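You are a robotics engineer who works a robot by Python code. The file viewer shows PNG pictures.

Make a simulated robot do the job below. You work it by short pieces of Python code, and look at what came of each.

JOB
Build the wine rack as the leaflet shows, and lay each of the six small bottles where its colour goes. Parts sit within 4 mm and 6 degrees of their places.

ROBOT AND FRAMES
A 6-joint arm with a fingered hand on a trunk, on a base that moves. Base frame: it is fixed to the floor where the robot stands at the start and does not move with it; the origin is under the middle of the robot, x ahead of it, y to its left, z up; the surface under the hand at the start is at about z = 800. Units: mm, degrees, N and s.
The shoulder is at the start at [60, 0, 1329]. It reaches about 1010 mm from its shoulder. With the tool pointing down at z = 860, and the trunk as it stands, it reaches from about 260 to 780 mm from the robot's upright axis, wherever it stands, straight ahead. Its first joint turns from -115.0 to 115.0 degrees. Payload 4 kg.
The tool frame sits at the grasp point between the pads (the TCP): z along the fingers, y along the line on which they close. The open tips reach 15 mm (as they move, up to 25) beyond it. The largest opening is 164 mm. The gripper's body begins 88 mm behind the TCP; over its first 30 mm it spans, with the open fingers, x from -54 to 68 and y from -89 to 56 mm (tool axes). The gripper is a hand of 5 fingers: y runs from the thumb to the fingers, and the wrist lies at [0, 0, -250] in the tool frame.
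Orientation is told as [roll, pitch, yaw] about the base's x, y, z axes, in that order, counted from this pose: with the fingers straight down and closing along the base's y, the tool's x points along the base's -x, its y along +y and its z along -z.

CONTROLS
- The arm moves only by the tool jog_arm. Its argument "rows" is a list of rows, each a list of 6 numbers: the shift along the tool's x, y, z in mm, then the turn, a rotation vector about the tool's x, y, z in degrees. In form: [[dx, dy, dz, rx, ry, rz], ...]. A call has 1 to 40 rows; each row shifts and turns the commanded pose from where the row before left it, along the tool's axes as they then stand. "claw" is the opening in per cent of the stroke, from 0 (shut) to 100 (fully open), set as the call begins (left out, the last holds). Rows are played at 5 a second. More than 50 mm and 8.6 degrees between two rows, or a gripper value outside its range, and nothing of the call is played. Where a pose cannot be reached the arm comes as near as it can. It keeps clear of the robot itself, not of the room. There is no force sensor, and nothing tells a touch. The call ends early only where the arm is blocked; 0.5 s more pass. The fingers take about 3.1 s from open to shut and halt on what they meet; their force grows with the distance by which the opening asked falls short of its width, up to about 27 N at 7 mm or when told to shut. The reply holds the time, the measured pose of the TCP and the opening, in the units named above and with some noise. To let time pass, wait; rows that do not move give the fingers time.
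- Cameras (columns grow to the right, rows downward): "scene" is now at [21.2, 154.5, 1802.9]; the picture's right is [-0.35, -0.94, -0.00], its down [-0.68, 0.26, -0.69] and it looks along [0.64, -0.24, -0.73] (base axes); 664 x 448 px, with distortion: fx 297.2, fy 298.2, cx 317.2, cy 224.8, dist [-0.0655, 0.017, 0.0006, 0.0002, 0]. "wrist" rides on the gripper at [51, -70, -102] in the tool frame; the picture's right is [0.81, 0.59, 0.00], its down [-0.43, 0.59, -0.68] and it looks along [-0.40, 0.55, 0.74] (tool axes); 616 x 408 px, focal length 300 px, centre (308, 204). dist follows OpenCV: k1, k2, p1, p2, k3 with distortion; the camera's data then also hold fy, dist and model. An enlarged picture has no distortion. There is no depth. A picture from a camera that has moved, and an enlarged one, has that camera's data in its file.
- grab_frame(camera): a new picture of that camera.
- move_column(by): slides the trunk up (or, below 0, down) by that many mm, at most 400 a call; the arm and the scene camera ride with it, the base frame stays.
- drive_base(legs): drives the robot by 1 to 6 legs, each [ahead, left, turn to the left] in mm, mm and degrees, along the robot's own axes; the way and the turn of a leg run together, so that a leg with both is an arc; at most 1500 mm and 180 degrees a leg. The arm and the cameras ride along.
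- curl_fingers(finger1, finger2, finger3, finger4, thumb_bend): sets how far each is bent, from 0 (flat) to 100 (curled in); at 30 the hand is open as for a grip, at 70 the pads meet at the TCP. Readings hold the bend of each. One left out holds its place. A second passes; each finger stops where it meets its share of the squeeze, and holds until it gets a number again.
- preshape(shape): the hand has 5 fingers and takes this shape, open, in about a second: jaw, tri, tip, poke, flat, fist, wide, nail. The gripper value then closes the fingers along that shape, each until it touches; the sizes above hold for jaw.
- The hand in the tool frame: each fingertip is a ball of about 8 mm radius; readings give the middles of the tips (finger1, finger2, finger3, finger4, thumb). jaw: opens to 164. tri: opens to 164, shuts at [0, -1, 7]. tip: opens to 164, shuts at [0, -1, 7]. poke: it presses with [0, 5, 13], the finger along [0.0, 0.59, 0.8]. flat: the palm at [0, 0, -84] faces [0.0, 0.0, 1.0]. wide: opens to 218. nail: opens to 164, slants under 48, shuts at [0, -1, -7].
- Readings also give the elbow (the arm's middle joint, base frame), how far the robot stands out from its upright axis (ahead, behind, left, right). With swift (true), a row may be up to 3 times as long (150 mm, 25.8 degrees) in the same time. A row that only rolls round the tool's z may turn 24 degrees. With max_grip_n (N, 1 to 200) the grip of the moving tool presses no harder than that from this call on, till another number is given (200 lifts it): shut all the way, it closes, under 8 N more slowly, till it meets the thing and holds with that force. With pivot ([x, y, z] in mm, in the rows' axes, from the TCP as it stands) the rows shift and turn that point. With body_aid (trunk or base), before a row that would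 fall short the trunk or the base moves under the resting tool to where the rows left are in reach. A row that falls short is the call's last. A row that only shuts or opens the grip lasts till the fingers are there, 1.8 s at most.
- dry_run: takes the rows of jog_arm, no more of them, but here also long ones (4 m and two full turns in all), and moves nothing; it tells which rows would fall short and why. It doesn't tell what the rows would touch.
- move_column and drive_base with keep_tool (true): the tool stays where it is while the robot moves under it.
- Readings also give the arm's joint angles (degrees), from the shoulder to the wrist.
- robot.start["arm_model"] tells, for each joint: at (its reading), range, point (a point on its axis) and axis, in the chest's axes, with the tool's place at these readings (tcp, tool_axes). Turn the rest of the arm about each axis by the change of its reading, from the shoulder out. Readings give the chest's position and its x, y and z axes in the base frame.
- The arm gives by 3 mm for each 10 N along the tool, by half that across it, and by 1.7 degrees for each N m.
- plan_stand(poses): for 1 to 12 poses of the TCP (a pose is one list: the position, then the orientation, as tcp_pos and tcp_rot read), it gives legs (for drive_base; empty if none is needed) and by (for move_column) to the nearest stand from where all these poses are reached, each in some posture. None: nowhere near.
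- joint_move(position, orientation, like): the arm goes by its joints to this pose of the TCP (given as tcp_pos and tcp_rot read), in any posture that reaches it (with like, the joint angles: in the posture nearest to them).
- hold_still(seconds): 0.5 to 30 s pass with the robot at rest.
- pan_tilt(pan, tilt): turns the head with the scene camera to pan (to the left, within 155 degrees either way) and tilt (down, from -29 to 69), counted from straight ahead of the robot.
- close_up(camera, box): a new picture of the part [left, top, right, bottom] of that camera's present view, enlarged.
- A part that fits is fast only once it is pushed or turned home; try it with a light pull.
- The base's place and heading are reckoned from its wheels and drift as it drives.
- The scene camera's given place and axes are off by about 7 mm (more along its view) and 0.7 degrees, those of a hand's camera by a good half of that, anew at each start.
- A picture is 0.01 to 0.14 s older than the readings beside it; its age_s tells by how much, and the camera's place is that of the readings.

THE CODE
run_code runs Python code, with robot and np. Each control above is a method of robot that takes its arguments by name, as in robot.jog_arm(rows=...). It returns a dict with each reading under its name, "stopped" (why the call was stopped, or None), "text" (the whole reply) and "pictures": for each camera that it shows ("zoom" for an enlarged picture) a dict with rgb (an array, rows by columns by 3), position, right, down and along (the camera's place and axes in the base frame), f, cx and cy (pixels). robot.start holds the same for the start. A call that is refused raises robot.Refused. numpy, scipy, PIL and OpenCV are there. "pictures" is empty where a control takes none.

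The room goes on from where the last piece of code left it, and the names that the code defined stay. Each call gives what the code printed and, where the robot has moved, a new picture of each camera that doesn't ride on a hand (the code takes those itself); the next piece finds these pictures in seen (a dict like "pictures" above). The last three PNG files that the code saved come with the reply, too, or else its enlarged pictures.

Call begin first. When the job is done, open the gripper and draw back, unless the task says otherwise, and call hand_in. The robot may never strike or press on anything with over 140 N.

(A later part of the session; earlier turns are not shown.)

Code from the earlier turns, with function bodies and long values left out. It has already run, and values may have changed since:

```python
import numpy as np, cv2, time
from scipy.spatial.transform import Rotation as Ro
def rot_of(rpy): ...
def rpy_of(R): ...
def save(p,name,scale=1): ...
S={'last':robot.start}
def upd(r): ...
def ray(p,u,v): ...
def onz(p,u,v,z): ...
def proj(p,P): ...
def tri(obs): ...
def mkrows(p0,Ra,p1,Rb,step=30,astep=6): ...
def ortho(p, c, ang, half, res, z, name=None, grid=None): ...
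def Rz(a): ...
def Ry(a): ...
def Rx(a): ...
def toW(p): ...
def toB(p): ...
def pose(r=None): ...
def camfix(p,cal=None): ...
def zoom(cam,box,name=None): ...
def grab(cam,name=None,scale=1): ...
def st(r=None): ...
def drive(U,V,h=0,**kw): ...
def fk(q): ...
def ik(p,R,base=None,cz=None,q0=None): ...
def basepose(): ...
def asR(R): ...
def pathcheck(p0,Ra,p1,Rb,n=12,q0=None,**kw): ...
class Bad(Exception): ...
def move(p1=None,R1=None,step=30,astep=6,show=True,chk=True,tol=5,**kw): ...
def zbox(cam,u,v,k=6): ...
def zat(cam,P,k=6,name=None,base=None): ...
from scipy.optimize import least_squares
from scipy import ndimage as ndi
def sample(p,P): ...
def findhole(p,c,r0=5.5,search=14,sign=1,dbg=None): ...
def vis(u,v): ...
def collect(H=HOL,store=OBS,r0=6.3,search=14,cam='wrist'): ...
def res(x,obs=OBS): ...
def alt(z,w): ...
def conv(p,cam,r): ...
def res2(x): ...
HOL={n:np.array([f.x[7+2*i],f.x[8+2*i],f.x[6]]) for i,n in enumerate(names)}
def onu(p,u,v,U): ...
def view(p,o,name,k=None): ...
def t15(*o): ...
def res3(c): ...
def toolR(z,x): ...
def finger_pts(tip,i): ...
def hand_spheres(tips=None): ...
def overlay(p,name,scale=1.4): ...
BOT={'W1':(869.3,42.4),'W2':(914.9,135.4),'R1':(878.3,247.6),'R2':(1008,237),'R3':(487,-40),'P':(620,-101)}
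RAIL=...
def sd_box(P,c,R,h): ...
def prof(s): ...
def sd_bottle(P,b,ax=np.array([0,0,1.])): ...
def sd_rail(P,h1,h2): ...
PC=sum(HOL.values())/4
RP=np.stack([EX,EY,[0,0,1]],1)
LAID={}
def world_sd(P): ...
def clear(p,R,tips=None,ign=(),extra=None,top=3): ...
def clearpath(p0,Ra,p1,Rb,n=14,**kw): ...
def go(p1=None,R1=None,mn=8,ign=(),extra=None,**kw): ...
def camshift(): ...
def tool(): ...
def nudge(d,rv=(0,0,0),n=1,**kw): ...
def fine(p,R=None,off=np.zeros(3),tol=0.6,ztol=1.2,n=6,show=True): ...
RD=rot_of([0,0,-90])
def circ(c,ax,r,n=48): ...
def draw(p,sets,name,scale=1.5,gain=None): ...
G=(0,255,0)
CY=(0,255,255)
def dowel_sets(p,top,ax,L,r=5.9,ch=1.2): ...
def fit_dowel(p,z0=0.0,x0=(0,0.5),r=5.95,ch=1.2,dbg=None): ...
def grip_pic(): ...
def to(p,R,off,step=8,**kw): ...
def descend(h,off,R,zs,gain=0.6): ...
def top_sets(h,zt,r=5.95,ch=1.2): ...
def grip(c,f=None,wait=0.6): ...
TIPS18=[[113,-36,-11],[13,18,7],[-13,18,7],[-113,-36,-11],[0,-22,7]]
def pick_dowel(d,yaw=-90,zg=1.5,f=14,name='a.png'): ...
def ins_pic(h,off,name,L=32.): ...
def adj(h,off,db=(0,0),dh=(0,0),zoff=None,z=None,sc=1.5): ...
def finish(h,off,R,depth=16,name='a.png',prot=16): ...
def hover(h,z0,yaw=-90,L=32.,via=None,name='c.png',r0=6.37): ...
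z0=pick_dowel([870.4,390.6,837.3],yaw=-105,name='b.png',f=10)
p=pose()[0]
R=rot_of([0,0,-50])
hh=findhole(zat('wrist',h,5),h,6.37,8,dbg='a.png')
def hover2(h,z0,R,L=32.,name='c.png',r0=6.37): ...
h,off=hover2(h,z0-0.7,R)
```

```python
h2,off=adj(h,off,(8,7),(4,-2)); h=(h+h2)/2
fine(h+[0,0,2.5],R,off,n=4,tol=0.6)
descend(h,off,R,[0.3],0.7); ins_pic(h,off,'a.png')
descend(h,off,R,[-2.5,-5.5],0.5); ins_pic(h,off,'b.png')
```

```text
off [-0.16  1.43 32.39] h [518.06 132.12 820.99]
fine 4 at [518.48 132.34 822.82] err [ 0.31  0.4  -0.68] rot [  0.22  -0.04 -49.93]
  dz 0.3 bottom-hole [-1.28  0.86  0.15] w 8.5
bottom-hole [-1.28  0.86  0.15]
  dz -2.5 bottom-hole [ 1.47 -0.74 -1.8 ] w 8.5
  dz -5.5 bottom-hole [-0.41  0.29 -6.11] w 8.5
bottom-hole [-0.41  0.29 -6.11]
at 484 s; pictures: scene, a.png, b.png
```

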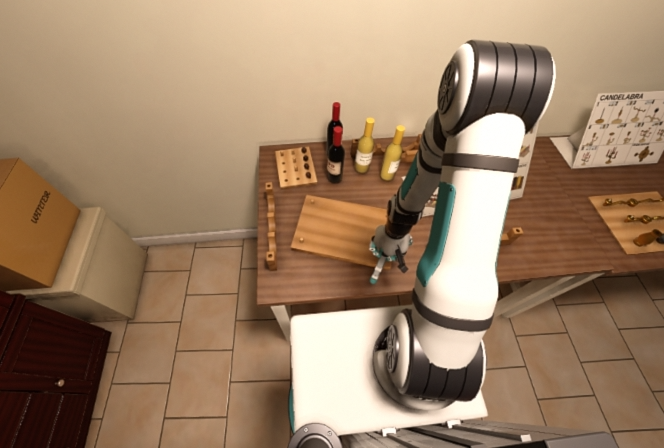

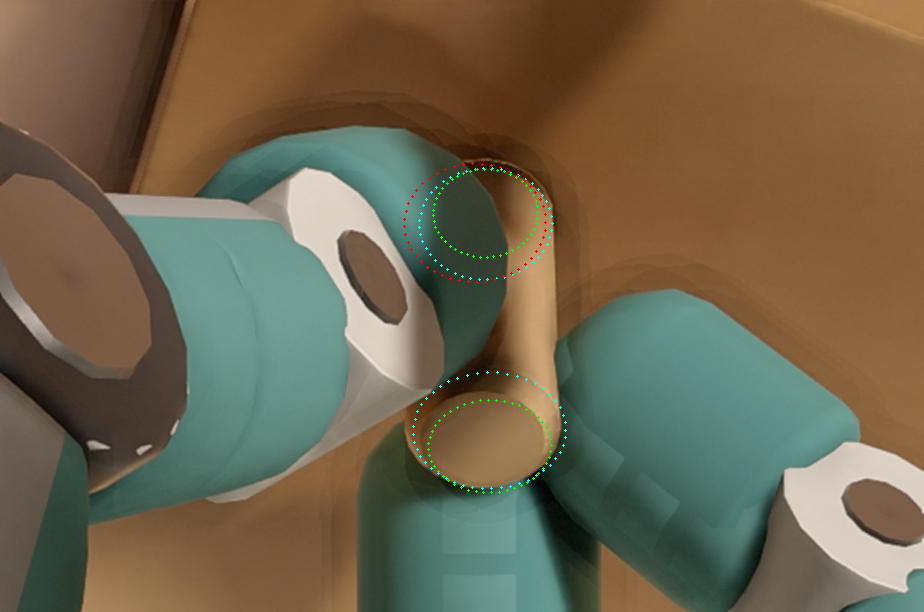

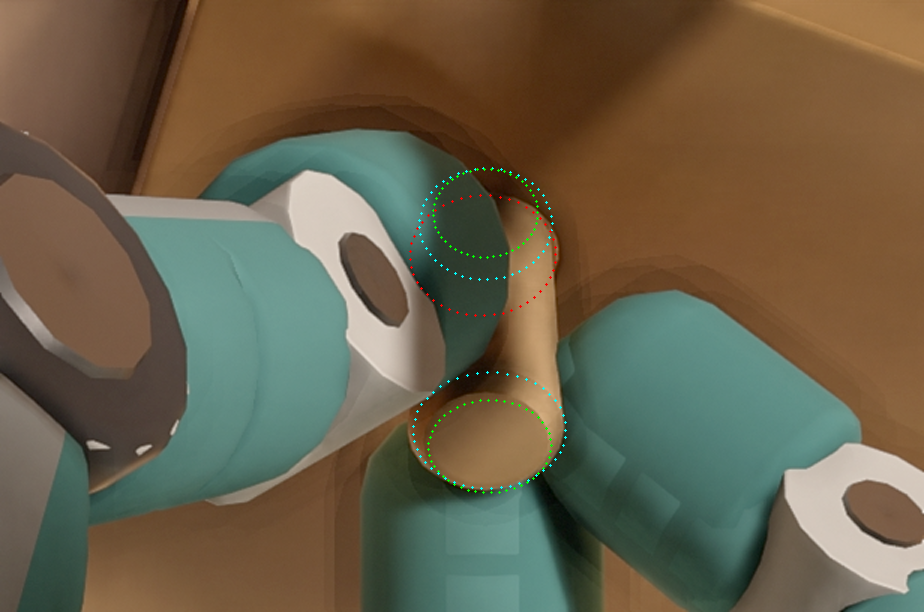

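```python
finish(h,off,R)
go([560,200,950],R,show=False); go([620,300,950],[0,0,0],show=False); grip(100,None,1.5)
go([660,330,930],[0,0,36]); upd(robot.hold_still(seconds=0.5))
K1=grab('wrist','b.png',1.5)
go([660,280,1040],[0,0,36]); upd(robot.hold_still(seconds=0.5)); K2=zoom('wrist',[150,30,470,242],'c.png')
```

```text
dz -12 bottom-hole [ -0.3    0.49 -12.69] w 8.6
  dz -15 bottom-hole [  0.38  -1.02 -14.16] w 8.6
  dz -17.5 bottom-hole [  0.3    0.72 -15.15] w 9.1
t 500.8 W [661.68 330.83 931.7 ] [-0.1 -0.3 36.2] w 163.9 J [-14.6, 36.0, 0.0, 109.3, 0.0, 34.4, -111.2] chest 1230
t 502.7 W [ 661.34  279.26 1039.6 ] [-0.1 -0.2 36.2] w 163.9 J [-8.8, 22.6, 0.0, 111.0, 0.0, 46.2, -117.0] chest 1230
at 503 s; pictures: scene, a.png, b.png, c.png
```

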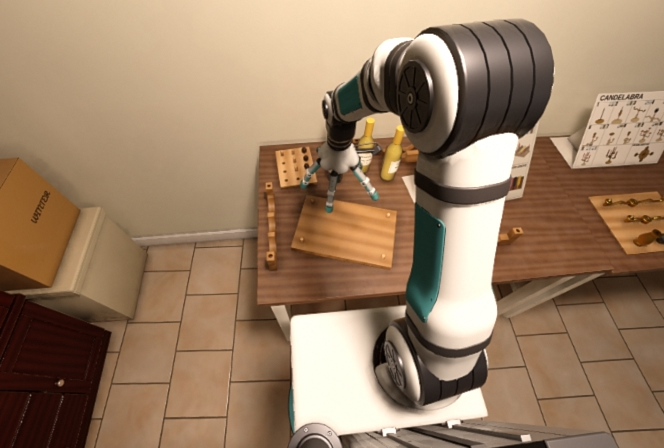

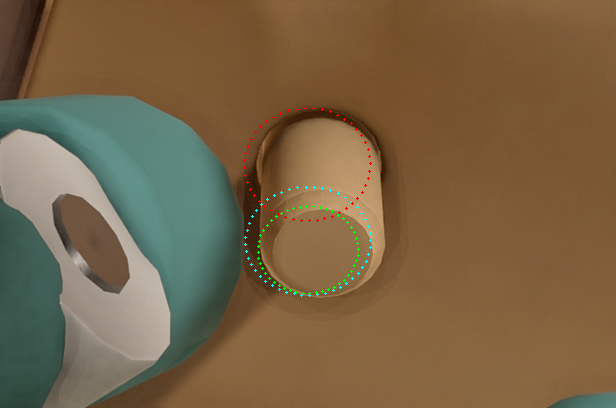

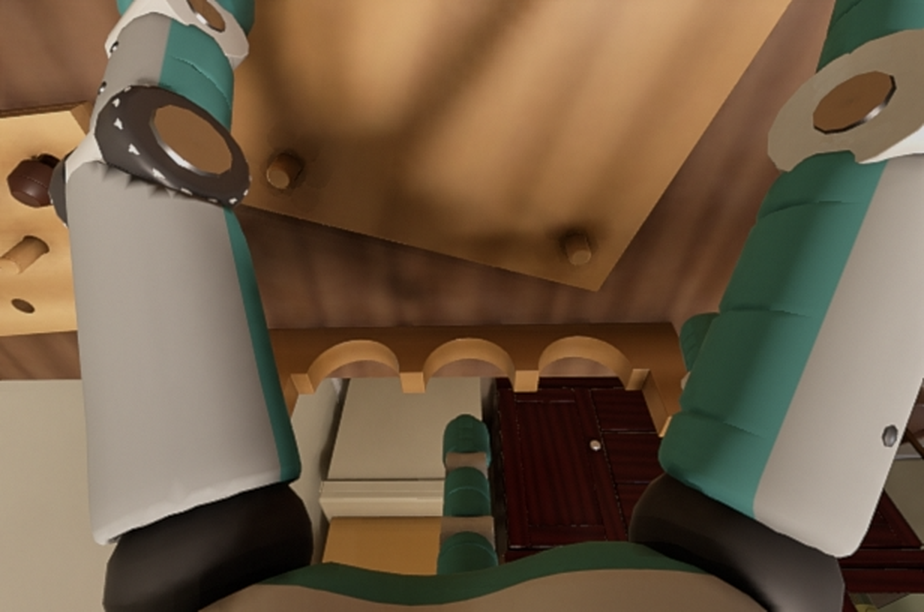

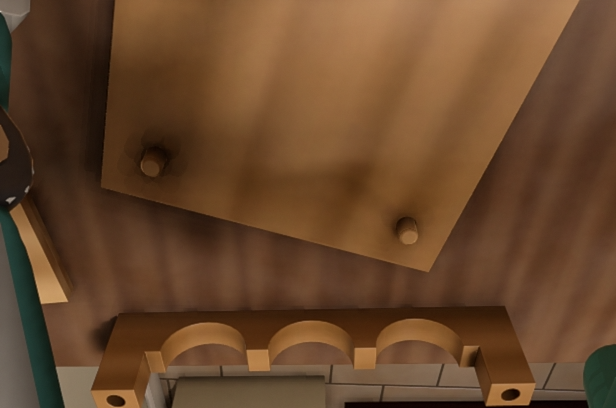

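```python
def rail_obs(n,store,search=10):
    upd(robot.hold_still(seconds=0.5)); b=grab('wrist')
    for i,P in enumerate(RAIL[n]):
        u,v=proj(b,P)[0]
        if not (vis(u,v) or (200<u<435 and 170<v<300 and abs(u-310)>25)): continue
        z=zoom('wrist',zbox('wrist',u,v,6 if np.linalg.norm(P-b['position'])>220 else 4)); hh=findhole(z,P,6.3,search)
        print('  ',n,i,hh['c'],round(hh['r'],2),hh['q'])
        if hh['q']>0.6 and abs(hh['r']-6.37)<0.6: store.setdefault(i,[]).append((z,*hh['uv']))
def rail_solve(n,store):
    for i in (0,1):
        if len(store.get(i,[]))>1: X,e=tri(store[i]); print(n,i,X,np.round(e,2))
RO={}
rail_obs('L1',RO)
for p,o in [([660,370,1060],[0,0,36]),([580,440,960],[0,0,36]),([540,480,960],[0,0,-60]),([580,480,960],[0,0,-170]),([660,480,960],[0,0,-90]),([750,470,960],[0,0,-40]),([760,450,960],[0,0,30])]:
    go(p,o,show=False); rail_obs('L1',RO)
rail_solve('L1',RO)
```

```text
L1 0 [792.58 491.57 881.  ] 6.36 0.9416666666666667
   L1 1 [522.96 485.61 881.  ] 6.39 0.9083333333333333
   L1 1 [524.08 486.87 881.  ] 6.44 0.925
   L1 1 [523.62 485.66 881.  ] 6.42 0.8166666666666667
   L1 1 [523.19 486.12 881.  ] 6.46 0.775
   L1 1 [522.77 486.57 881.  ] 6.62 0.8833333333333333
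   L1 0 [794.05 491.94 881.  ] 6.38 0.975
   L1 0 [793.78 491.78 881.  ] 6.64 0.775
   L1 0 [793.28 491.37 881.  ] 6.34 0.7833333333333333
L1 0 [793.28 491.73 881.11] [0.68 0.52 0.34 0.36]
L1 1 [523.24 486.36 880.69] [0.58 1.   0.44 0.26 0.59]
at 527 s; pictures: scene, 929_zoom.png, 933_zoom.png, 937_zoom.png
```

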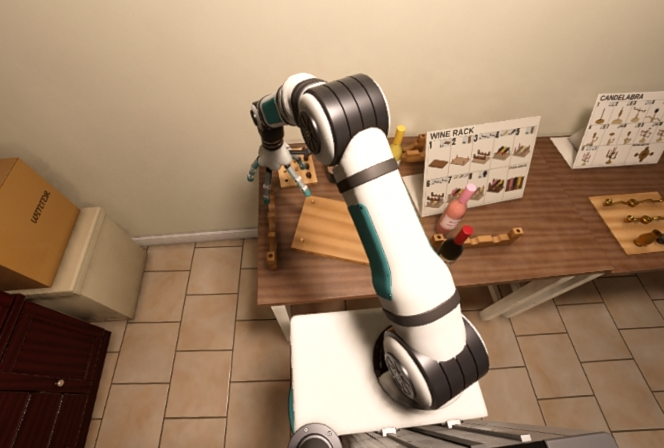

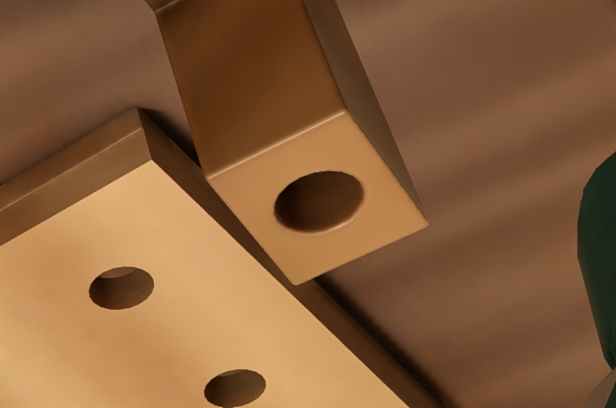

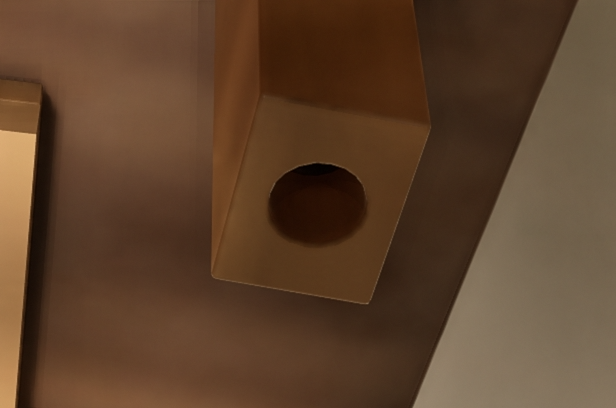

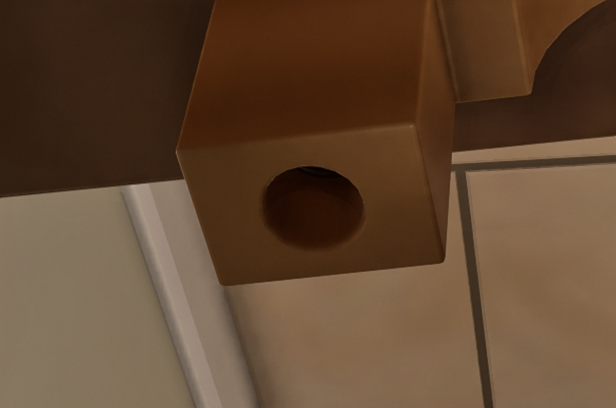

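```python
RAIL['L1']=[np.array([793.3,491.7,881.]),np.array([523.3,486.4,881.])]
def rect(p,o,e1,e2,r1,r2,res,name=None,grid=10,gain=0.7):
    a=np.arange(r1[0],r1[1],res); b=np.arange(r2[1],r2[0],-res); A,B=np.meshgrid(a,b)
    P=np.array(o)+A[...,None]*np.array(e1)+B[...,None]*np.array(e2); im=np.nan_to_num(sample(p,P)); im=(255*(im/255)**gain).astype(np.uint8).copy()
    for g in np.arange(np.ceil(r1[0]/grid)*grid,r1[1],grid):
        x=int((g-r1[0])/res); cv2.line(im,(x,0),(x,6),CY,1); 
        if round(g/grid)%2==0: cv2.putText(im,'%d'%g,(x-10,18),0,0.35,CY,1)
        for k in np.arange(np.ceil(r2[0]/grid)*grid,r2[1],grid): cv2.circle(im,(x,int((r2[1]-k)/res)),0,CY,-1)
    for g in np.arange(np.ceil(r2[0]/grid)*grid,r2[1],grid):
        y=int((r2[1]-g)/res); cv2.line(im,(0,y),(6,y),CY,1); cv2.putText(im,'%d'%g,(8,y+4),0,0.35,CY,1)
    if name: save(im,name)
    return im
h1,h2=RAIL['L1']; e=(h1-h2)/np.linalg.norm(h1-h2); nn=np.cross([0,0,1],e); m=(h1+h2)/2
rect(RO[0][-1][0],h1,e,nn,(-22,22),(-20,20),0.1,'a.png',5)
rect(K2,[m[0],m[1],0]-nn*11,e,[0,0,1],(-160,160),(790,895),0.3,'b.png')
```

```text
at 527 s; pictures: a.png, b.png
```

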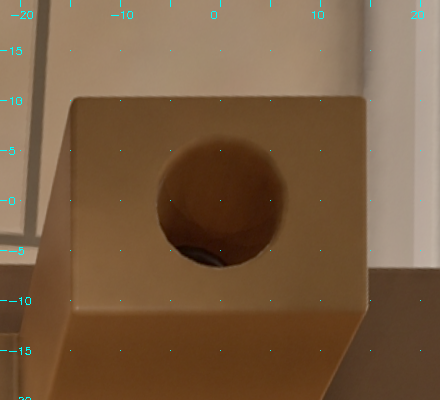

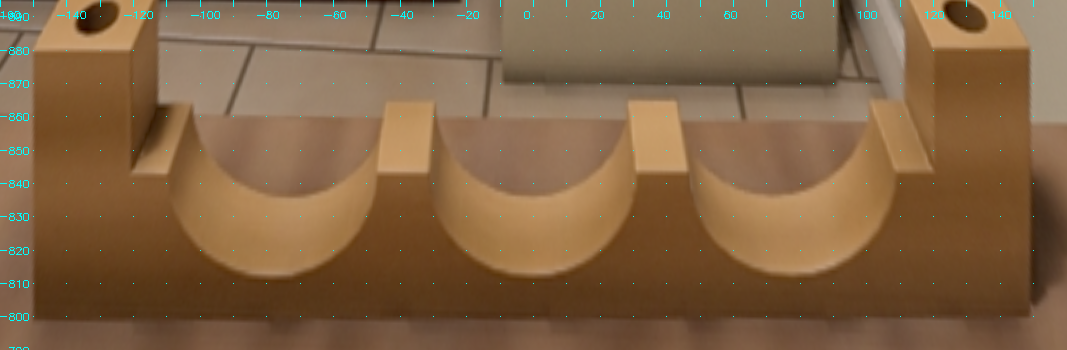

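```python
ZT=800.
def sd_rail(P,h1,h2,rn=31):
    e=(h2-h1)/np.linalg.norm(h2-h1); R=np.stack([e,np.cross([0,0,1],e),[0,0,1]],1); m=(h1+h2)/2-[0,0,81]; Q=(P-m)@R
    body=sd_box(Q,np.array([0,0,22.]),np.eye(3),np.array([150,11,22.]))
    for cx in (-78,0,78): body=np.maximum(body,rn-np.hypot(Q[:,0]-cx,Q[:,2]-44))
    Q2=Q.copy();Q2[:,0]=np.abs(Q2[:,0]); return np.minimum(body,sd_box(Q2,np.array([135,0,40.5]),np.eye(3),np.array([15,11,40.5])))
def world_sd(P):
    o={'table':sd_box(P,np.array([745,-500,ZT-40]),np.eye(3),np.array([337,1045,40.])),'wall':1085-P[:,0],'plate':sd_box(P,PC-[0,0,10],RP,np.array([165,110,10.])),
       'tray':sd_box(P,np.array([935,396,819.]),Rz(6),np.array([95,70,19.])) if S.get('trayhi') else sd_box(P,np.array([935,396,809.]),Rz(6),np.array([95,70,8.])),'leaflet':LEAF(P)}
    for n,b in BOT.items(): o[n]=sd_bottle(P,np.array([b[0],b[1],ZT]))
    for n,(b,ax) in LAID.items(): o['laid'+n]=sd_bottle(P,b,ax)
    for n,(h1,h2) in RAIL.items(): o[n]=sd_rail(P,h1,h2,31 if n[0]=='L' else 15)
    return o
LEAF=lambda P: sd_box(P,np.array([740,-260,955.]),Rz(7.5),np.array([100,235,155.]))
def curl(f1=None,f2=None,f3=None,f4=None,th=None,show=True):
    kw={k:float(v) for k,v in dict(finger1=f1,finger2=f2,finger3=f3,finger4=f4,thumb_bend=th).items() if v is not None}
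    r=upd(robot.curl_fingers(**kw))
    if show: print('bend',r['bend'],r['fingertips'])
    return r
def railframe(n):
    h1,h2=RAIL[n]; e=(h1-h2)/np.linalg.norm(h1-h2); return (h1+h2)/2-[0,0,81],e
m,e=railframe('L1'); RG=toolR([0,0,-1],-e); print(rpy_of(RG))
OG=np.array([0,8.5,22.5])   # rail bottom centre in tool frame
go(m-RG@OG+[0,0,140],RG); upd(robot.preshape(shape='jaw')); curl(40,50,50,40,20); upd(robot.hold_still(seconds=1)); print(S['last']['fingertips'])
print(clear(m-RG@OG,RG),ik(m-RG@OG,RG))
grab('wrist','a.png',1.5)
```

```text
[0.   0.   1.12]
t 528.7 W [658.91 478.5  962.7 ] [ 0.1 -0.1  0.9] w 163.9 J [-29.5, 38.6, 0.0, 98.3, 0.0, 42.8, -61.0] chest 1230
bend [32.0, 38.0, 39.0, 32.0, 30.0] [[81.7, -27.1, 7.2], [43.0, 59.2, 12.4], [-42.5, 56.0, 10.8], [-81.9, -26.2, 7.8], [0.3, -102.1, -0.2]]
[[74.6, -24.4, 6.6], [39.7, 55.4, 12.2], [-36.6, 51.2, 10.6], [-75.0, -24.1, 8.1], [0.0, -103.7, -0.2]]
[(-6.3, 'plate'), (2.3, 'table'), (12.5, 'L1')] (array([-29.42,  55.68,   0.  ,  92.94,   0.  ,  31.38, -61.29]), np.float64(49.62325238145501))
at 532 s; pictures: scene, a.png
```

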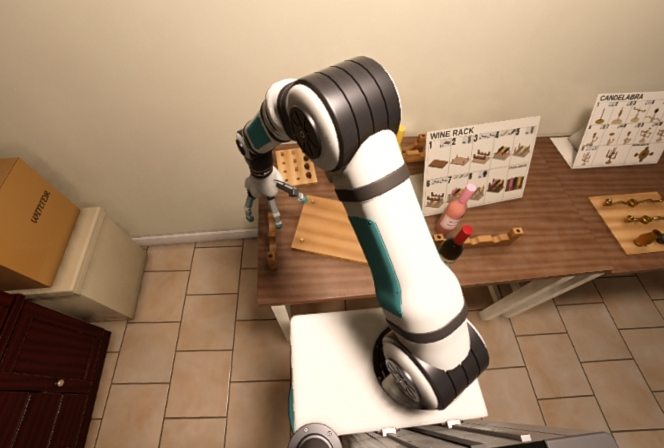

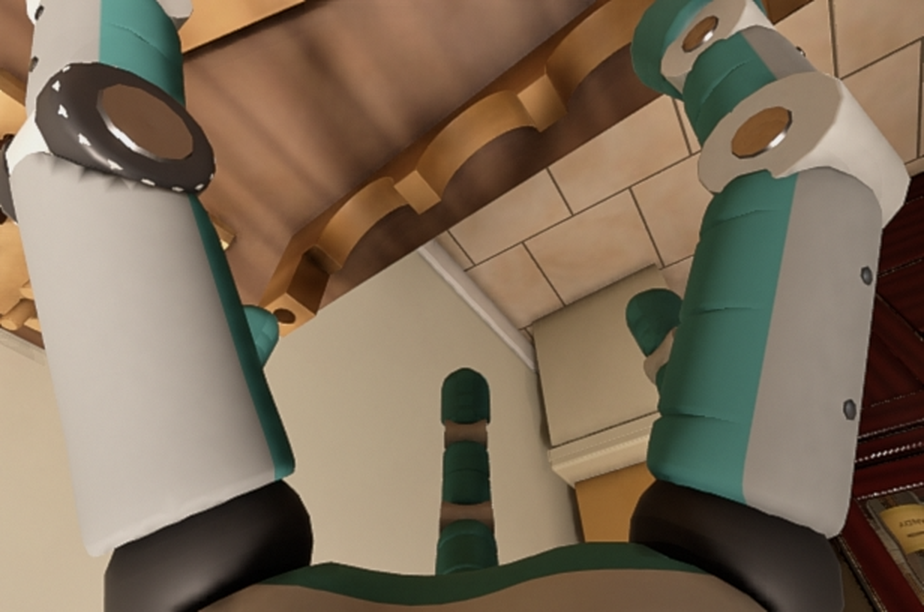

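```python
for i in range(2):
    r=upd(robot.hold_still(seconds=1.5)); print(r['bend'],r['fingertips'])
curl(th=50)
for i in range(3):
    r=upd(robot.hold_still(seconds=1.5)); print(r['bend'],r['fingertips'])
print(r['text'])
```

```text
[40.0, 42.0, 44.0, 37.0, 25.0] [[67.4, -21.9, 7.1], [37.9, 52.3, 11.7], [-35.0, 49.7, 11.1], [-73.0, -23.2, 8.2], [-0.2, -106.5, -0.9]]
[40.0, 47.0, 49.0, 40.0, 31.0] [[67.4, -21.9, 7.1], [31.8, 43.1, 8.2], [-28.8, 40.9, 6.7], [-66.4, -20.8, 5.8], [0.0, -107.3, -2.0]]
bend [40.0, 50.0, 50.0, 40.0, 50.0] [[67.4, -21.9, 7.1], [28.2, 40.0, 7.0], [-27.8, 40.4, 7.0], [-65.8, -20.5, 7.0], [-0.4, -70.2, 11.2]]
[40.0, 50.0, 50.0, 40.0, 50.0] [[67.4, -21.9, 7.1], [28.2, 40.0, 7.0], [-27.8, 40.4, 7.0], [-65.8, -20.5, 7.0], [0.0, -49.5, 5.7]]
[40.0, 50.0, 50.0, 40.0, 50.0] [[67.4, -21.9, 7.1], [28.2, 40.0, 7.0], [-27.8, 40.4, 7.0], [-65.8, -20.5, 7.0], [-0.3, -48.6, 5.7]]
[40.0, 50.0, 50.0, 40.0, 50.0] [[67.4, -21.9, 7.1], [28.2, 40.0, 7.0], [-27.8, 40.4, 7.0], [-65.8, -20.5, 7.0], [-0.3, -48.6, 5.7]]
time_s: 540.6
tcp_pos: [799.8, 154.9, 962.3]
tcp_rot: [0.0, 0.1, -24.0]
grip_width: 57.2
shape: fingers
bend: [40.0, 50.0, 50.0, 40.0, 50.0]
fingertips: [[67.4, -21.9, 7.1], [28.2, 40.0, 7.0], [-27.8, 40.4, 7.0], [-65.8, -20.5, 7.0], [-0.3, -48.6, 5.7]]
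joint angles: [-29.5, 38.7, 0.0, 98.2, 0.1, 43.0, -61.3]
elbow: [492.2, 126.6, 1480.8]
trunk travel left (down, up): [-757.0, 233.0]
robot x, y, heading: [187.4, 131.4, -24.5]
stands out: [634.0, 312.0, 349.0, 315.0]
chest position: [190.7, 134.4, 1229.9]
chest axes: [[0.9093, -0.4161, -0.0016], [0.4161, 0.9093, -0.0019], [0.0022, 0.0011, 1.0]]
head pan, tilt: [-5.0, 58.0]
at 541 s; pictures: scene
```

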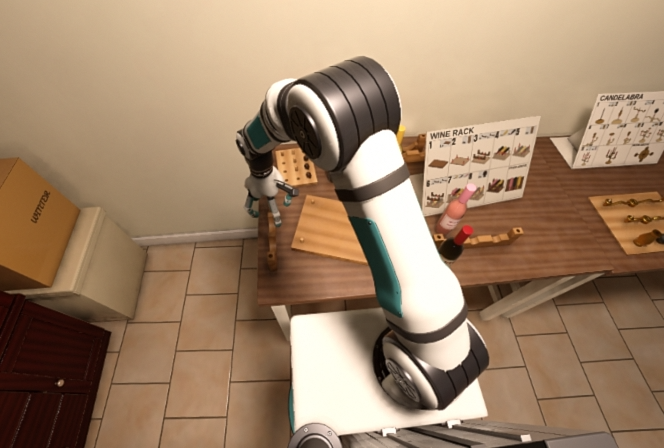

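```python
def rail_pts(o,e,up=np.array([0,0,1.]),rn=31,cz=44):
    # o: bottom centre, e: long axis
    n=np.cross(up,e); pts=[]
    def seg(a,b,k=None):
        a=np.array(a,float);b=np.array(b,float);k=k or max(2,int(np.linalg.norm(b-a)/3)); return [a+(b-a)*s for s in np.linspace(0,1,k)]
    for y in (-10.8,10.8):
        pts+=seg([-149.7,y,0],[149.7,y,0])
        for s in (-1,1):
            pts+=seg([s*149.7,y,0],[s*149.7,y,81])+seg([s*149.7,y,81],[s*120.2,y,81])+seg([s*120.2,y,81],[s*120.2,y,44])+seg([s*120.2,y,44],[s*(78+rn),y,44])+seg([s*(78-rn),y,44],[s*rn,y,44])
        for c in (-78,0,78): pts+=[np.array([c+rn*np.cos(a),y,cz-rn*np.sin(a)]) for a in np.linspace(0,np.pi,int(rn))]
    for s in (-1,1):
        for x,z in ((149.7,81),(120.2,81),(149.7,0),(rn,44),(78-rn,44),(78+rn,44)): pts+=seg([s*x,-10.8,z],[s*x,10.8,z])
        pts+=list(circ([s*135,0,81],[0,0,1],6.37,16))
    return np.array(o)+np.array(pts)@np.stack([e,n,up])
upd(robot.jog_arm(rows=[[0]*6],max_grip_n=22))
print(clear(m-RG@OG,RG))
go(m-RG@OG+[0,0,70],RG,mn=5); fine(m+[0,0,55],RG,OG,tol=1.0,n=3)
to(m+[0,0,12],RG,OG,tol=0.8,n=2); to(m+[0,0,0.3],RG,OG,step=4,tol=0.7,ztol=0.8,n=5)
w=grab('wrist'); draw(w,[(rail_pts(m,e),G)],'a.png')
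b=grab('scene'); z=zat('scene',m+[0,0,40],3.2,None,b); draw(z,[(rail_pts(m,e),G)],'b.png')
```

```text
[(7.4, 'table'), (10.6, 'L1'), (14.9, 'plate')]
t 541.9 W [657.7  483.23 890.9 ] [-0.1  0.1  1. ] w 57.2 J [-29.9, 46.9, 0.0, 96.3, 0.2, 36.6, -60.9] chest 1230
fine 3 at [659.45 488.73 855.9 ] err [ 1.15 -0.32  0.9 ] rot [ 0.08 -0.02  1.08]
fine 2 at [659.01 488.58 811.53] err [ 0.71 -0.47 -0.47] rot [ 0.07 -0.04  1.01]
fine 5 at [658.42 489.34 799.17] err [ 0.12  0.29 -1.13] rot [ 0.14 -0.06  1.03]
at 550 s; pictures: scene, a.png, b.png
```

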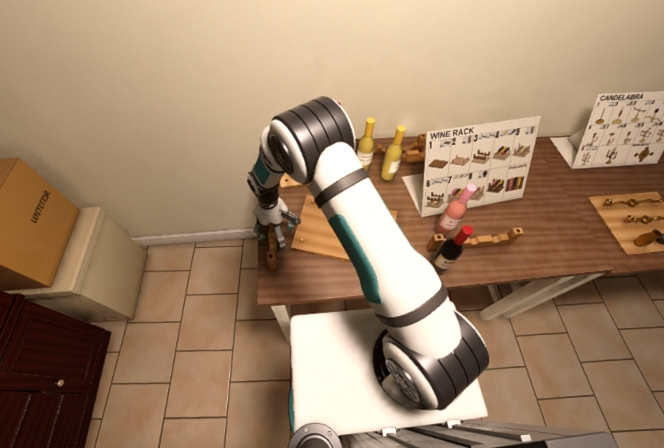

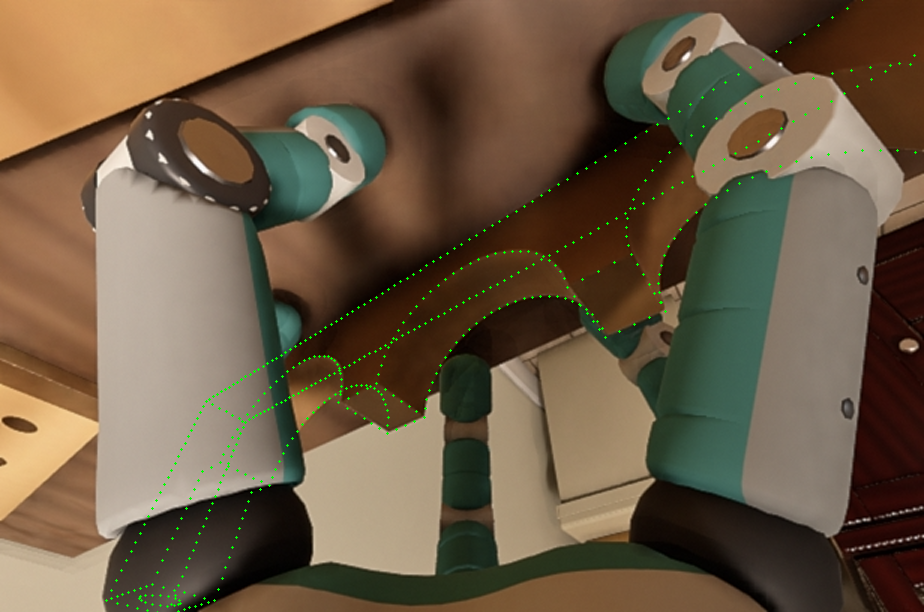

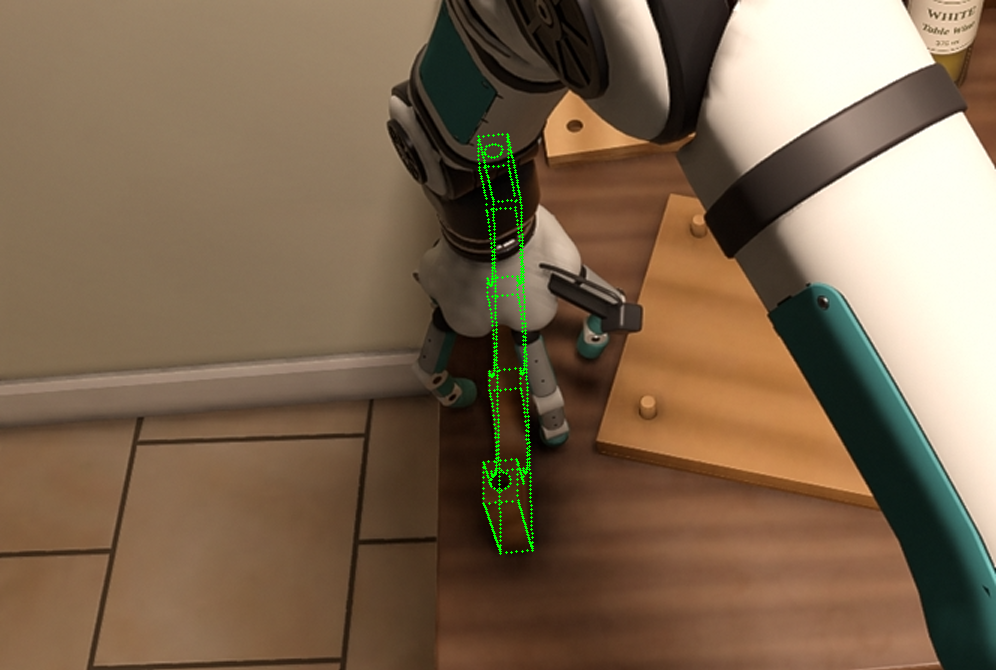

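```python
def settle(n=6,dt=0.7):
    prev=np.array(S['last']['fingertips'])
    for i in range(n):
        r=upd(robot.hold_still(seconds=dt)); cur=np.array(r['fingertips'])
        if np.abs(cur-prev).max()<0.6: break
        prev=cur
    print('bend',r['bend'],r['fingertips'])
curl(53,55,55,53,show=False); settle()
w=grab('wrist'); draw(w,[(rail_pts(m,e),G)],'a.png')
curl(68,68,68,68,show=False); settle()
w=grab('wrist'); draw(w,[(rail_pts(m,e),G)],'b.png')
```

```text
bend [53.0, 55.0, 55.0, 53.0, 50.0] [[41.1, -13.1, 6.5], [23.3, 32.0, 7.0], [-23.0, 31.3, 5.4], [-41.5, -13.6, 7.6], [-0.3, -48.6, 5.7]]
bend [58.0, 58.0, 58.0, 58.0, 38.0] [[27.7, -10.6, 12.0], [16.9, 23.9, 13.2], [-15.9, 24.8, 13.5], [-26.9, -10.7, 11.7], [-0.3, -48.6, 5.7]]
at 555 s; pictures: scene, a.png, b.png
```

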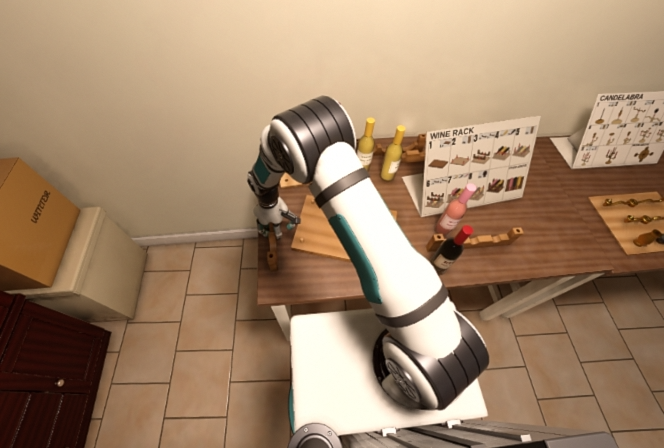

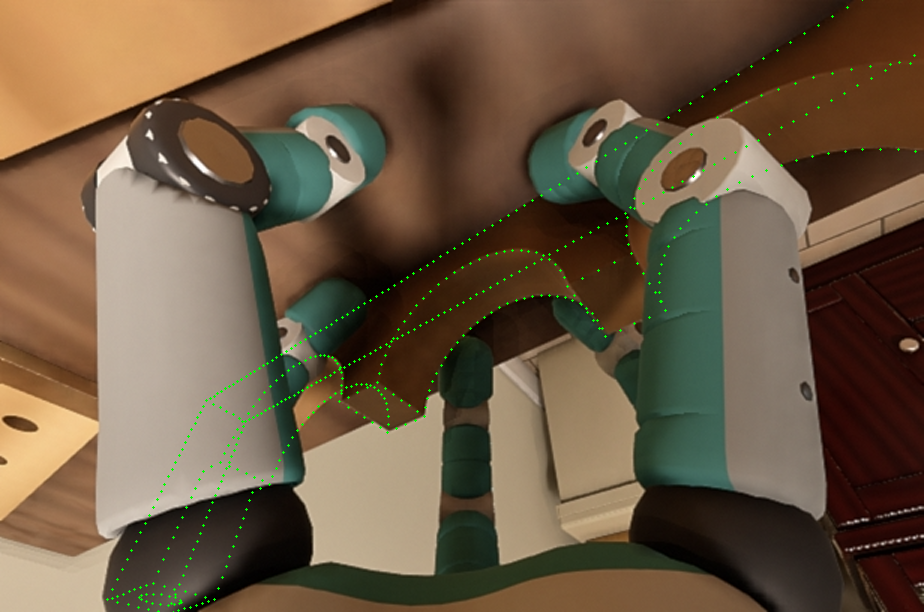

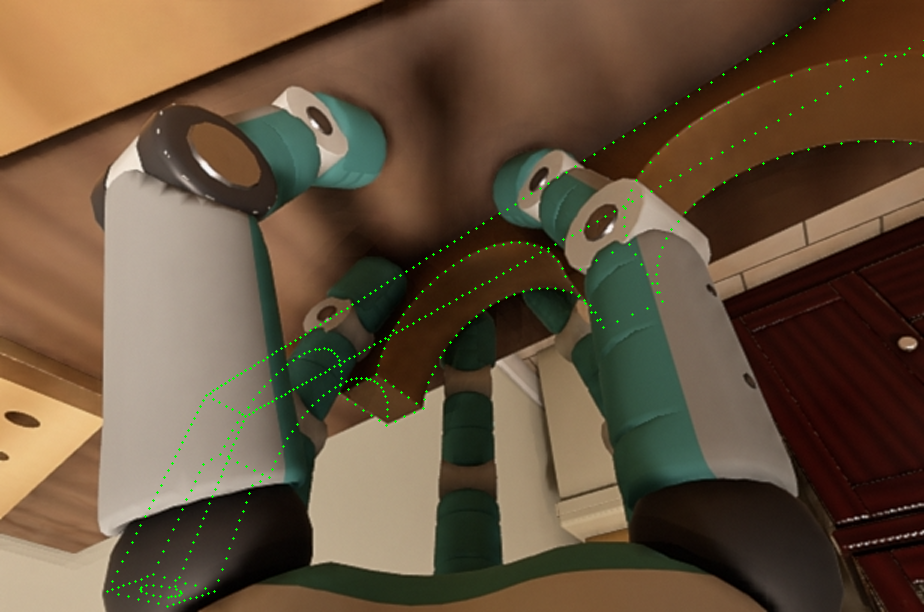

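```python
def rail_edges(rn=31,cz=44,zr=44):
    P=[];T=[]
    def seg(a,b,sp=2.0,mg=1.5):
        a=np.array(a,float);b=np.array(b,float);L=np.linalg.norm(b-a);d=(b-a)/L
        for s in np.arange(mg,L-mg,sp): P.append(a+d*s);T.append(d)
    hw=np.sqrt(rn*rn-(cz-zr)**2)
    for y in (-10.8,10.8):
        seg([-149.7,y,0],[149.7,y,0])
        for s in (-1,1):
            seg([s*149.7,y,0],[s*149.7,y,81]);seg([s*149.7,y,81],[s*120.2,y,81]);seg([s*120.2,y,81],[s*120.2,y,zr]);seg([s*120.2,y,zr],[s*(78+hw),y,zr]);seg([s*(78-hw),y,zr],[s*hw,y,zr])
        for c in (-78,0,78):
            for a in np.linspace(0.1,np.pi-0.1,int(rn*1.5)):
                if cz-rn*np.sin(a)<zr: P.append(np.array([c+rn*np.cos(a),y,cz-rn*np.sin(a)]));T.append(np.array([-np.sin(a),0,-np.cos(a)]))
    for s in (-1,1):
        for x,z in ((149.7,81),(120.2,81),(149.7,0),(hw,zr),(78-hw,zr),(78+hw,zr)): seg([s*x,-10.8,z],[s*x,10.8,z])
        for a in np.linspace(0,2*np.pi,24,endpoint=False): P.append(np.array([s*135+6.37*np.cos(a),6.37*np.sin(a),81]));T.append(np.array([-np.sin(a),np.cos(a),0]))
    def sd(Q):
        body=sd_box(Q,np.array([0,0,zr/2]),np.eye(3),np.array([149.7,10.8,zr/2]))
        for cx in (-78,0,78): body=np.maximum(body,rn-np.hypot(Q[:,0]-cx,Q[:,2]-cz))
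        Q2=Q.copy();Q2[:,0]=np.abs(Q2[:,0]); return np.minimum(body,sd_box(Q2,np.array([134.95,0,40.5]),np.eye(3),np.array([14.75,10.8,40.5])))
    return np.array(P),np.array(T),sd
def arm_spheres():
    r=S['last']; t,R=pose(); C,rad=hand_spheres(); C=t+C@R.T; w=t-250*R[:,2]; el=toW(r['elbow']); b=basepose(); sh=np.array([b[0],b[1],r['chest position'][2]])+Rz(b[2])@np.array([59.2,0.6,0])
    ex=[(w+(el-w)*s,50+25*s) for s in np.linspace(0,1,10)]+[(el+(sh-el)*s,75) for s in np.linspace(0,1,8)]
    return np.vstack([C,[x[0] for x in ex]]),np.concatenate([rad,[x[1] for x in ex]])
def visible(p,Pl,sd,o,Rm,occ):
    Pw=o+Pl@Rm.T; cam=p['position']; uv=proj(p,Pw); H,W=p['rgb'].shape[:2]
    ok=(uv[:,0]>8)&(uv[:,0]<W-8)&(uv[:,1]>8)&(uv[:,1]<H-8)&((Pw-cam)@p['along']>20)
    cl=Rm.T@(cam-o); D=cl-Pl; L=np.linalg.norm(D,axis=1); D/=L[:,None]
    for s in list(np.arange(1.5,30,1.5))+list(range(30,200,4)): ok&=(sd(Pl+D*s)>-0.25)|(s>L)
    if occ is not None:
        C,r=occ; Dw=D@Rm.T
        for c,rr in zip(C,r):
            if np.linalg.norm(c-cam)<rr+8: continue
            v=c-Pw; s=(v*Dw).sum(1); d2=(v*v).sum(1)-s*s; ok&=~((d2<(rr+1.5)**2)&(s>-2)&(s<L))
    return ok
def fit_model(pics,model,o,Rm,searches=(3,1.5,0.8),prior=(3,3,3,2,2,2),names=None,gain=0.7,scale=1.5):
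    Pl,Tl,sd=model; o=np.array(o,float); Rm=np.array(Rm); o0,R0_=o.copy(),Rm.copy(); x=np.zeros(6)
    def PR(x): return o0+R0_@x[:3],R0_@Ro.from_rotvec(x[3:],degrees=True).as_matrix()
    for sr in searches:
        o,Rm=PR(x); meas=[]
        for p in pics:
            ok=visible(p,Pl,sd,o,Rm,p.get('occ')); Q=Pl[ok]; Pw=o+Q@Rm.T; uv=proj(p,Pw); tv=proj(p,Pw+0.5*Tl[ok]@Rm.T)-uv
            ln=np.linalg.norm(tv,axis=1); tv/=ln[:,None]; nv=np.stack([-tv[:,1],tv[:,0]],1); k=p['f']/((Pw-p['position'])@p['along'])
            if len(Q)==0: continue
            im=np.log(p['rgb'].astype(np.float32)+12); ss=np.linspace(-1,1,41); rng=np.maximum(sr*k,2.0)
            prof_=0
            for a in (-2,-1,0,1,2):
                X=uv[:,None,:]+nv[:,None,:]*(ss[None,:,None]*rng[:,None,None])+tv[:,None,:]*a
                def sm(X): return np.stack([ndi.map_coordinates(im[...,c],[X[...,1]-.5,X[...,0]-.5],order=1,mode='nearest') for c in range(3)],-1)
                prof_=prof_+sm(X+nv[:,None,:]*0.8)-sm(X-nv[:,None,:]*0.8)
            g=np.linalg.norm(prof_,axis=-1)/5; j=g.argmax(1); gm=g.max(1); good=(gm>0.06)&(j>0)&(j<40)
            tgt=uv+nv*(ss[j]*rng)[:,None]; meas.append((p,Q[good],tgt[good],nv[good],k[good],np.minimum(gm[good]/0.2,1)))
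        def rs(x):
            o,Rm=PR(x); return np.concatenate([((proj(p,o+Q@Rm.T)-tg)*nv).sum(1)/k*w for p,Q,tg,nv,k,w in meas]+[0.3*x/np.array(prior)])
        f=least_squares(rs,x,loss='cauchy',f_scale=0.25); x=f.x
    o,Rm=PR(x); print('fit d',x,'n',[len(m_[1]) for m_ in meas],'inl',round(float(np.mean(np.abs(f.fun)<0.35)),2))
    for p,nm in zip(pics,names or []):
        if nm: draw(p,[((o+Pl@Rm.T)[visible(p,Pl,sd,o,Rm,p.get('occ'))][::2],G)],nm,gain=gain,scale=scale)
    return o,Rm
ML=rail_edges()
def wpic():
    z=zoom('wrist',[140,20,500,258]); z['occ']=arm_spheres(); return z
def spic(P,k=5,b=None):
    z=zat('scene',P,k,None,b); z['occ']=arm_spheres(); return z
RM=np.stack([e,np.cross([0,0,1],e),[0,0,1]],1)
z=wpic(); o,Rm=fit_model([z],ML,m,RM); t,Rt=z['tool']; print('in tool',Rt.T@(o-t))
nudge([0,0,16],n=8); nudge([0,0,30],n=4); upd(robot.hold_still(seconds=1))
def inhand(pics,model,HO,HR,**kw):
    t,Rt=pics[0]['tool']; o,Rm=fit_model(pics,model,t+Rt@HO,Rt@HR,**kw); HO,HR=Rt.T@(o-t),Rt.T@Rm
    print('in tool',HO,'world',o,Ro.from_matrix(Rm).as_euler('xyz',degrees=True)); return HO,HR
HO,HR=Rt.T@(o-t),Rt.T@Rm
HO,HR=inhand([wpic()],ML,HO,HR,searches=(4,2,1,0.6),names=['a.png']); print(S['last']['fingertips'])
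```

```text
fit d [-0.8  -1.26  1.6   0.03  0.15  0.25] n [133] inl 1.0
in tool [ 1.49  5.84 22.44]
fit d [ 0.13 -0.31 -0.7  -0.97  0.28 -0.07] n [132] inl 0.96
in tool [ 1.36  5.53 23.13] world [657.09 485.8  843.99] [-1.14  0.52  1.75]
[[27.7, -10.6, 12.0], [16.9, 23.9, 13.2], [-16.9, 23.3, 12.5], [-26.9, -10.7, 11.7], [-0.3, -48.6, 5.7]]
at 559 s; pictures: scene, a.png
```

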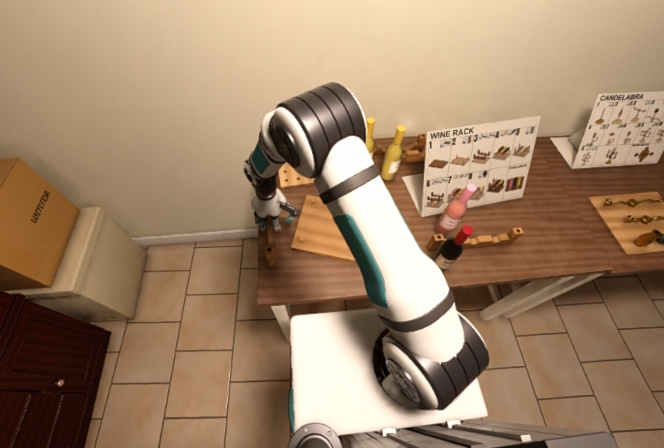

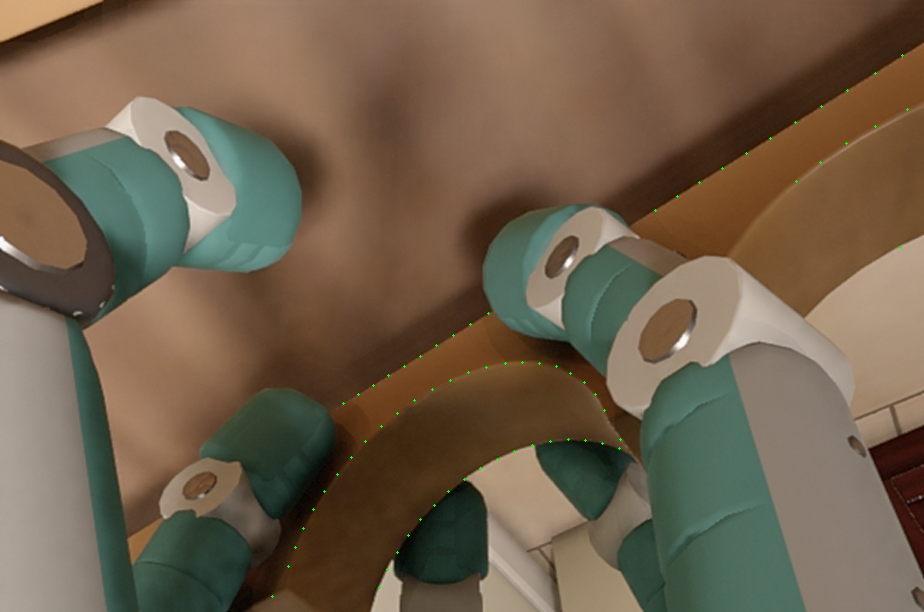

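```python
RAIL.pop('L1',None)
def rail_sph(HO,HR):
    P=[[x,0,z] for x in np.linspace(-140,140,15) for z in (10,33)]+[[s*137,0,z] for s in (-1,1) for z in (52,70)]
    return HO+np.array(P,float)@HR.T,np.full(len(P),14.)
def hold_pose(o,Rm,HO,HR): R=Rm@HR.T; return np.array(o,float)-R@HO,R
def railR(e): e=np.array([e[0],e[1],0.]); e/=np.linalg.norm(e); return np.stack([e,np.cross([0,0,1],e),[0,0,1]],1)
EXR=rail_sph(HO,HR)
go(*hold_pose([655,470,885],RM,HO,HR),extra=EXR); go(*hold_pose([640,280,885],RM,HO,HR),extra=EXR)
RT=railR(HOL['C']-HOL['B']); OT=(HOL['B']+HOL['C'])/2
go(*hold_pose([640,270,885],RT,HO,HR),extra=EXR,astep=5); go(*hold_pose(OT+[0,0,45],RT,HO,HR),extra=EXR)
upd(robot.pan_tilt(pan=-15,tilt=58))
b=grab('scene'); zw=wpic(); s1=spic(HOL['B']+[0,0,70],6,b); s2=spic(HOL['C']+[0,0,70],6,b)
HO,HR=inhand([zw,s1,s2],ML,HO,HR,names=['a.png','b.png','c.png'])
```

```text
t 559.7 W [655.19 465.18 907.3 ] [ 1.3 -0.7  1. ] w 33.3 J [-28.1, 43.1, 0.0, 100.4, 1.4, 35.3, -63.5] chest 1230
t 561.6 W [640.5  271.42 908.8 ] [ 1.  -0.6  0.9] w 33.4 J [-7.7, 35.5, 0.0, 115.5, 2.0, 28.2, -84.6] chest 1230
t 566.3 W [634.67 273.99 910.6 ] [   0.9   -0.5 -107.7] w 27.6 J [-9.0, 34.8, 0.0, 116.6, -1.9, 27.8, 28.7] chest 1230
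t 567.6 W [705.43 212.87 888.3 ] [   1.2   -0.3 -107.1] w 27.6 J [-1.2, 43.6, 0.0, 103.4, -1.2, 31.8, 19.7] chest 1229
fit d [ 0.63  0.05  0.32 -0.62 -0.46 -0.17] n [128, 284, 76] inl 0.83
in tool [ 0.73  5.59 22.82] world [711.27 212.24 866.44] [  -0.43   -0.32 -107.03]
at 569 s; pictures: scene, a.png, b.png, c.png
```

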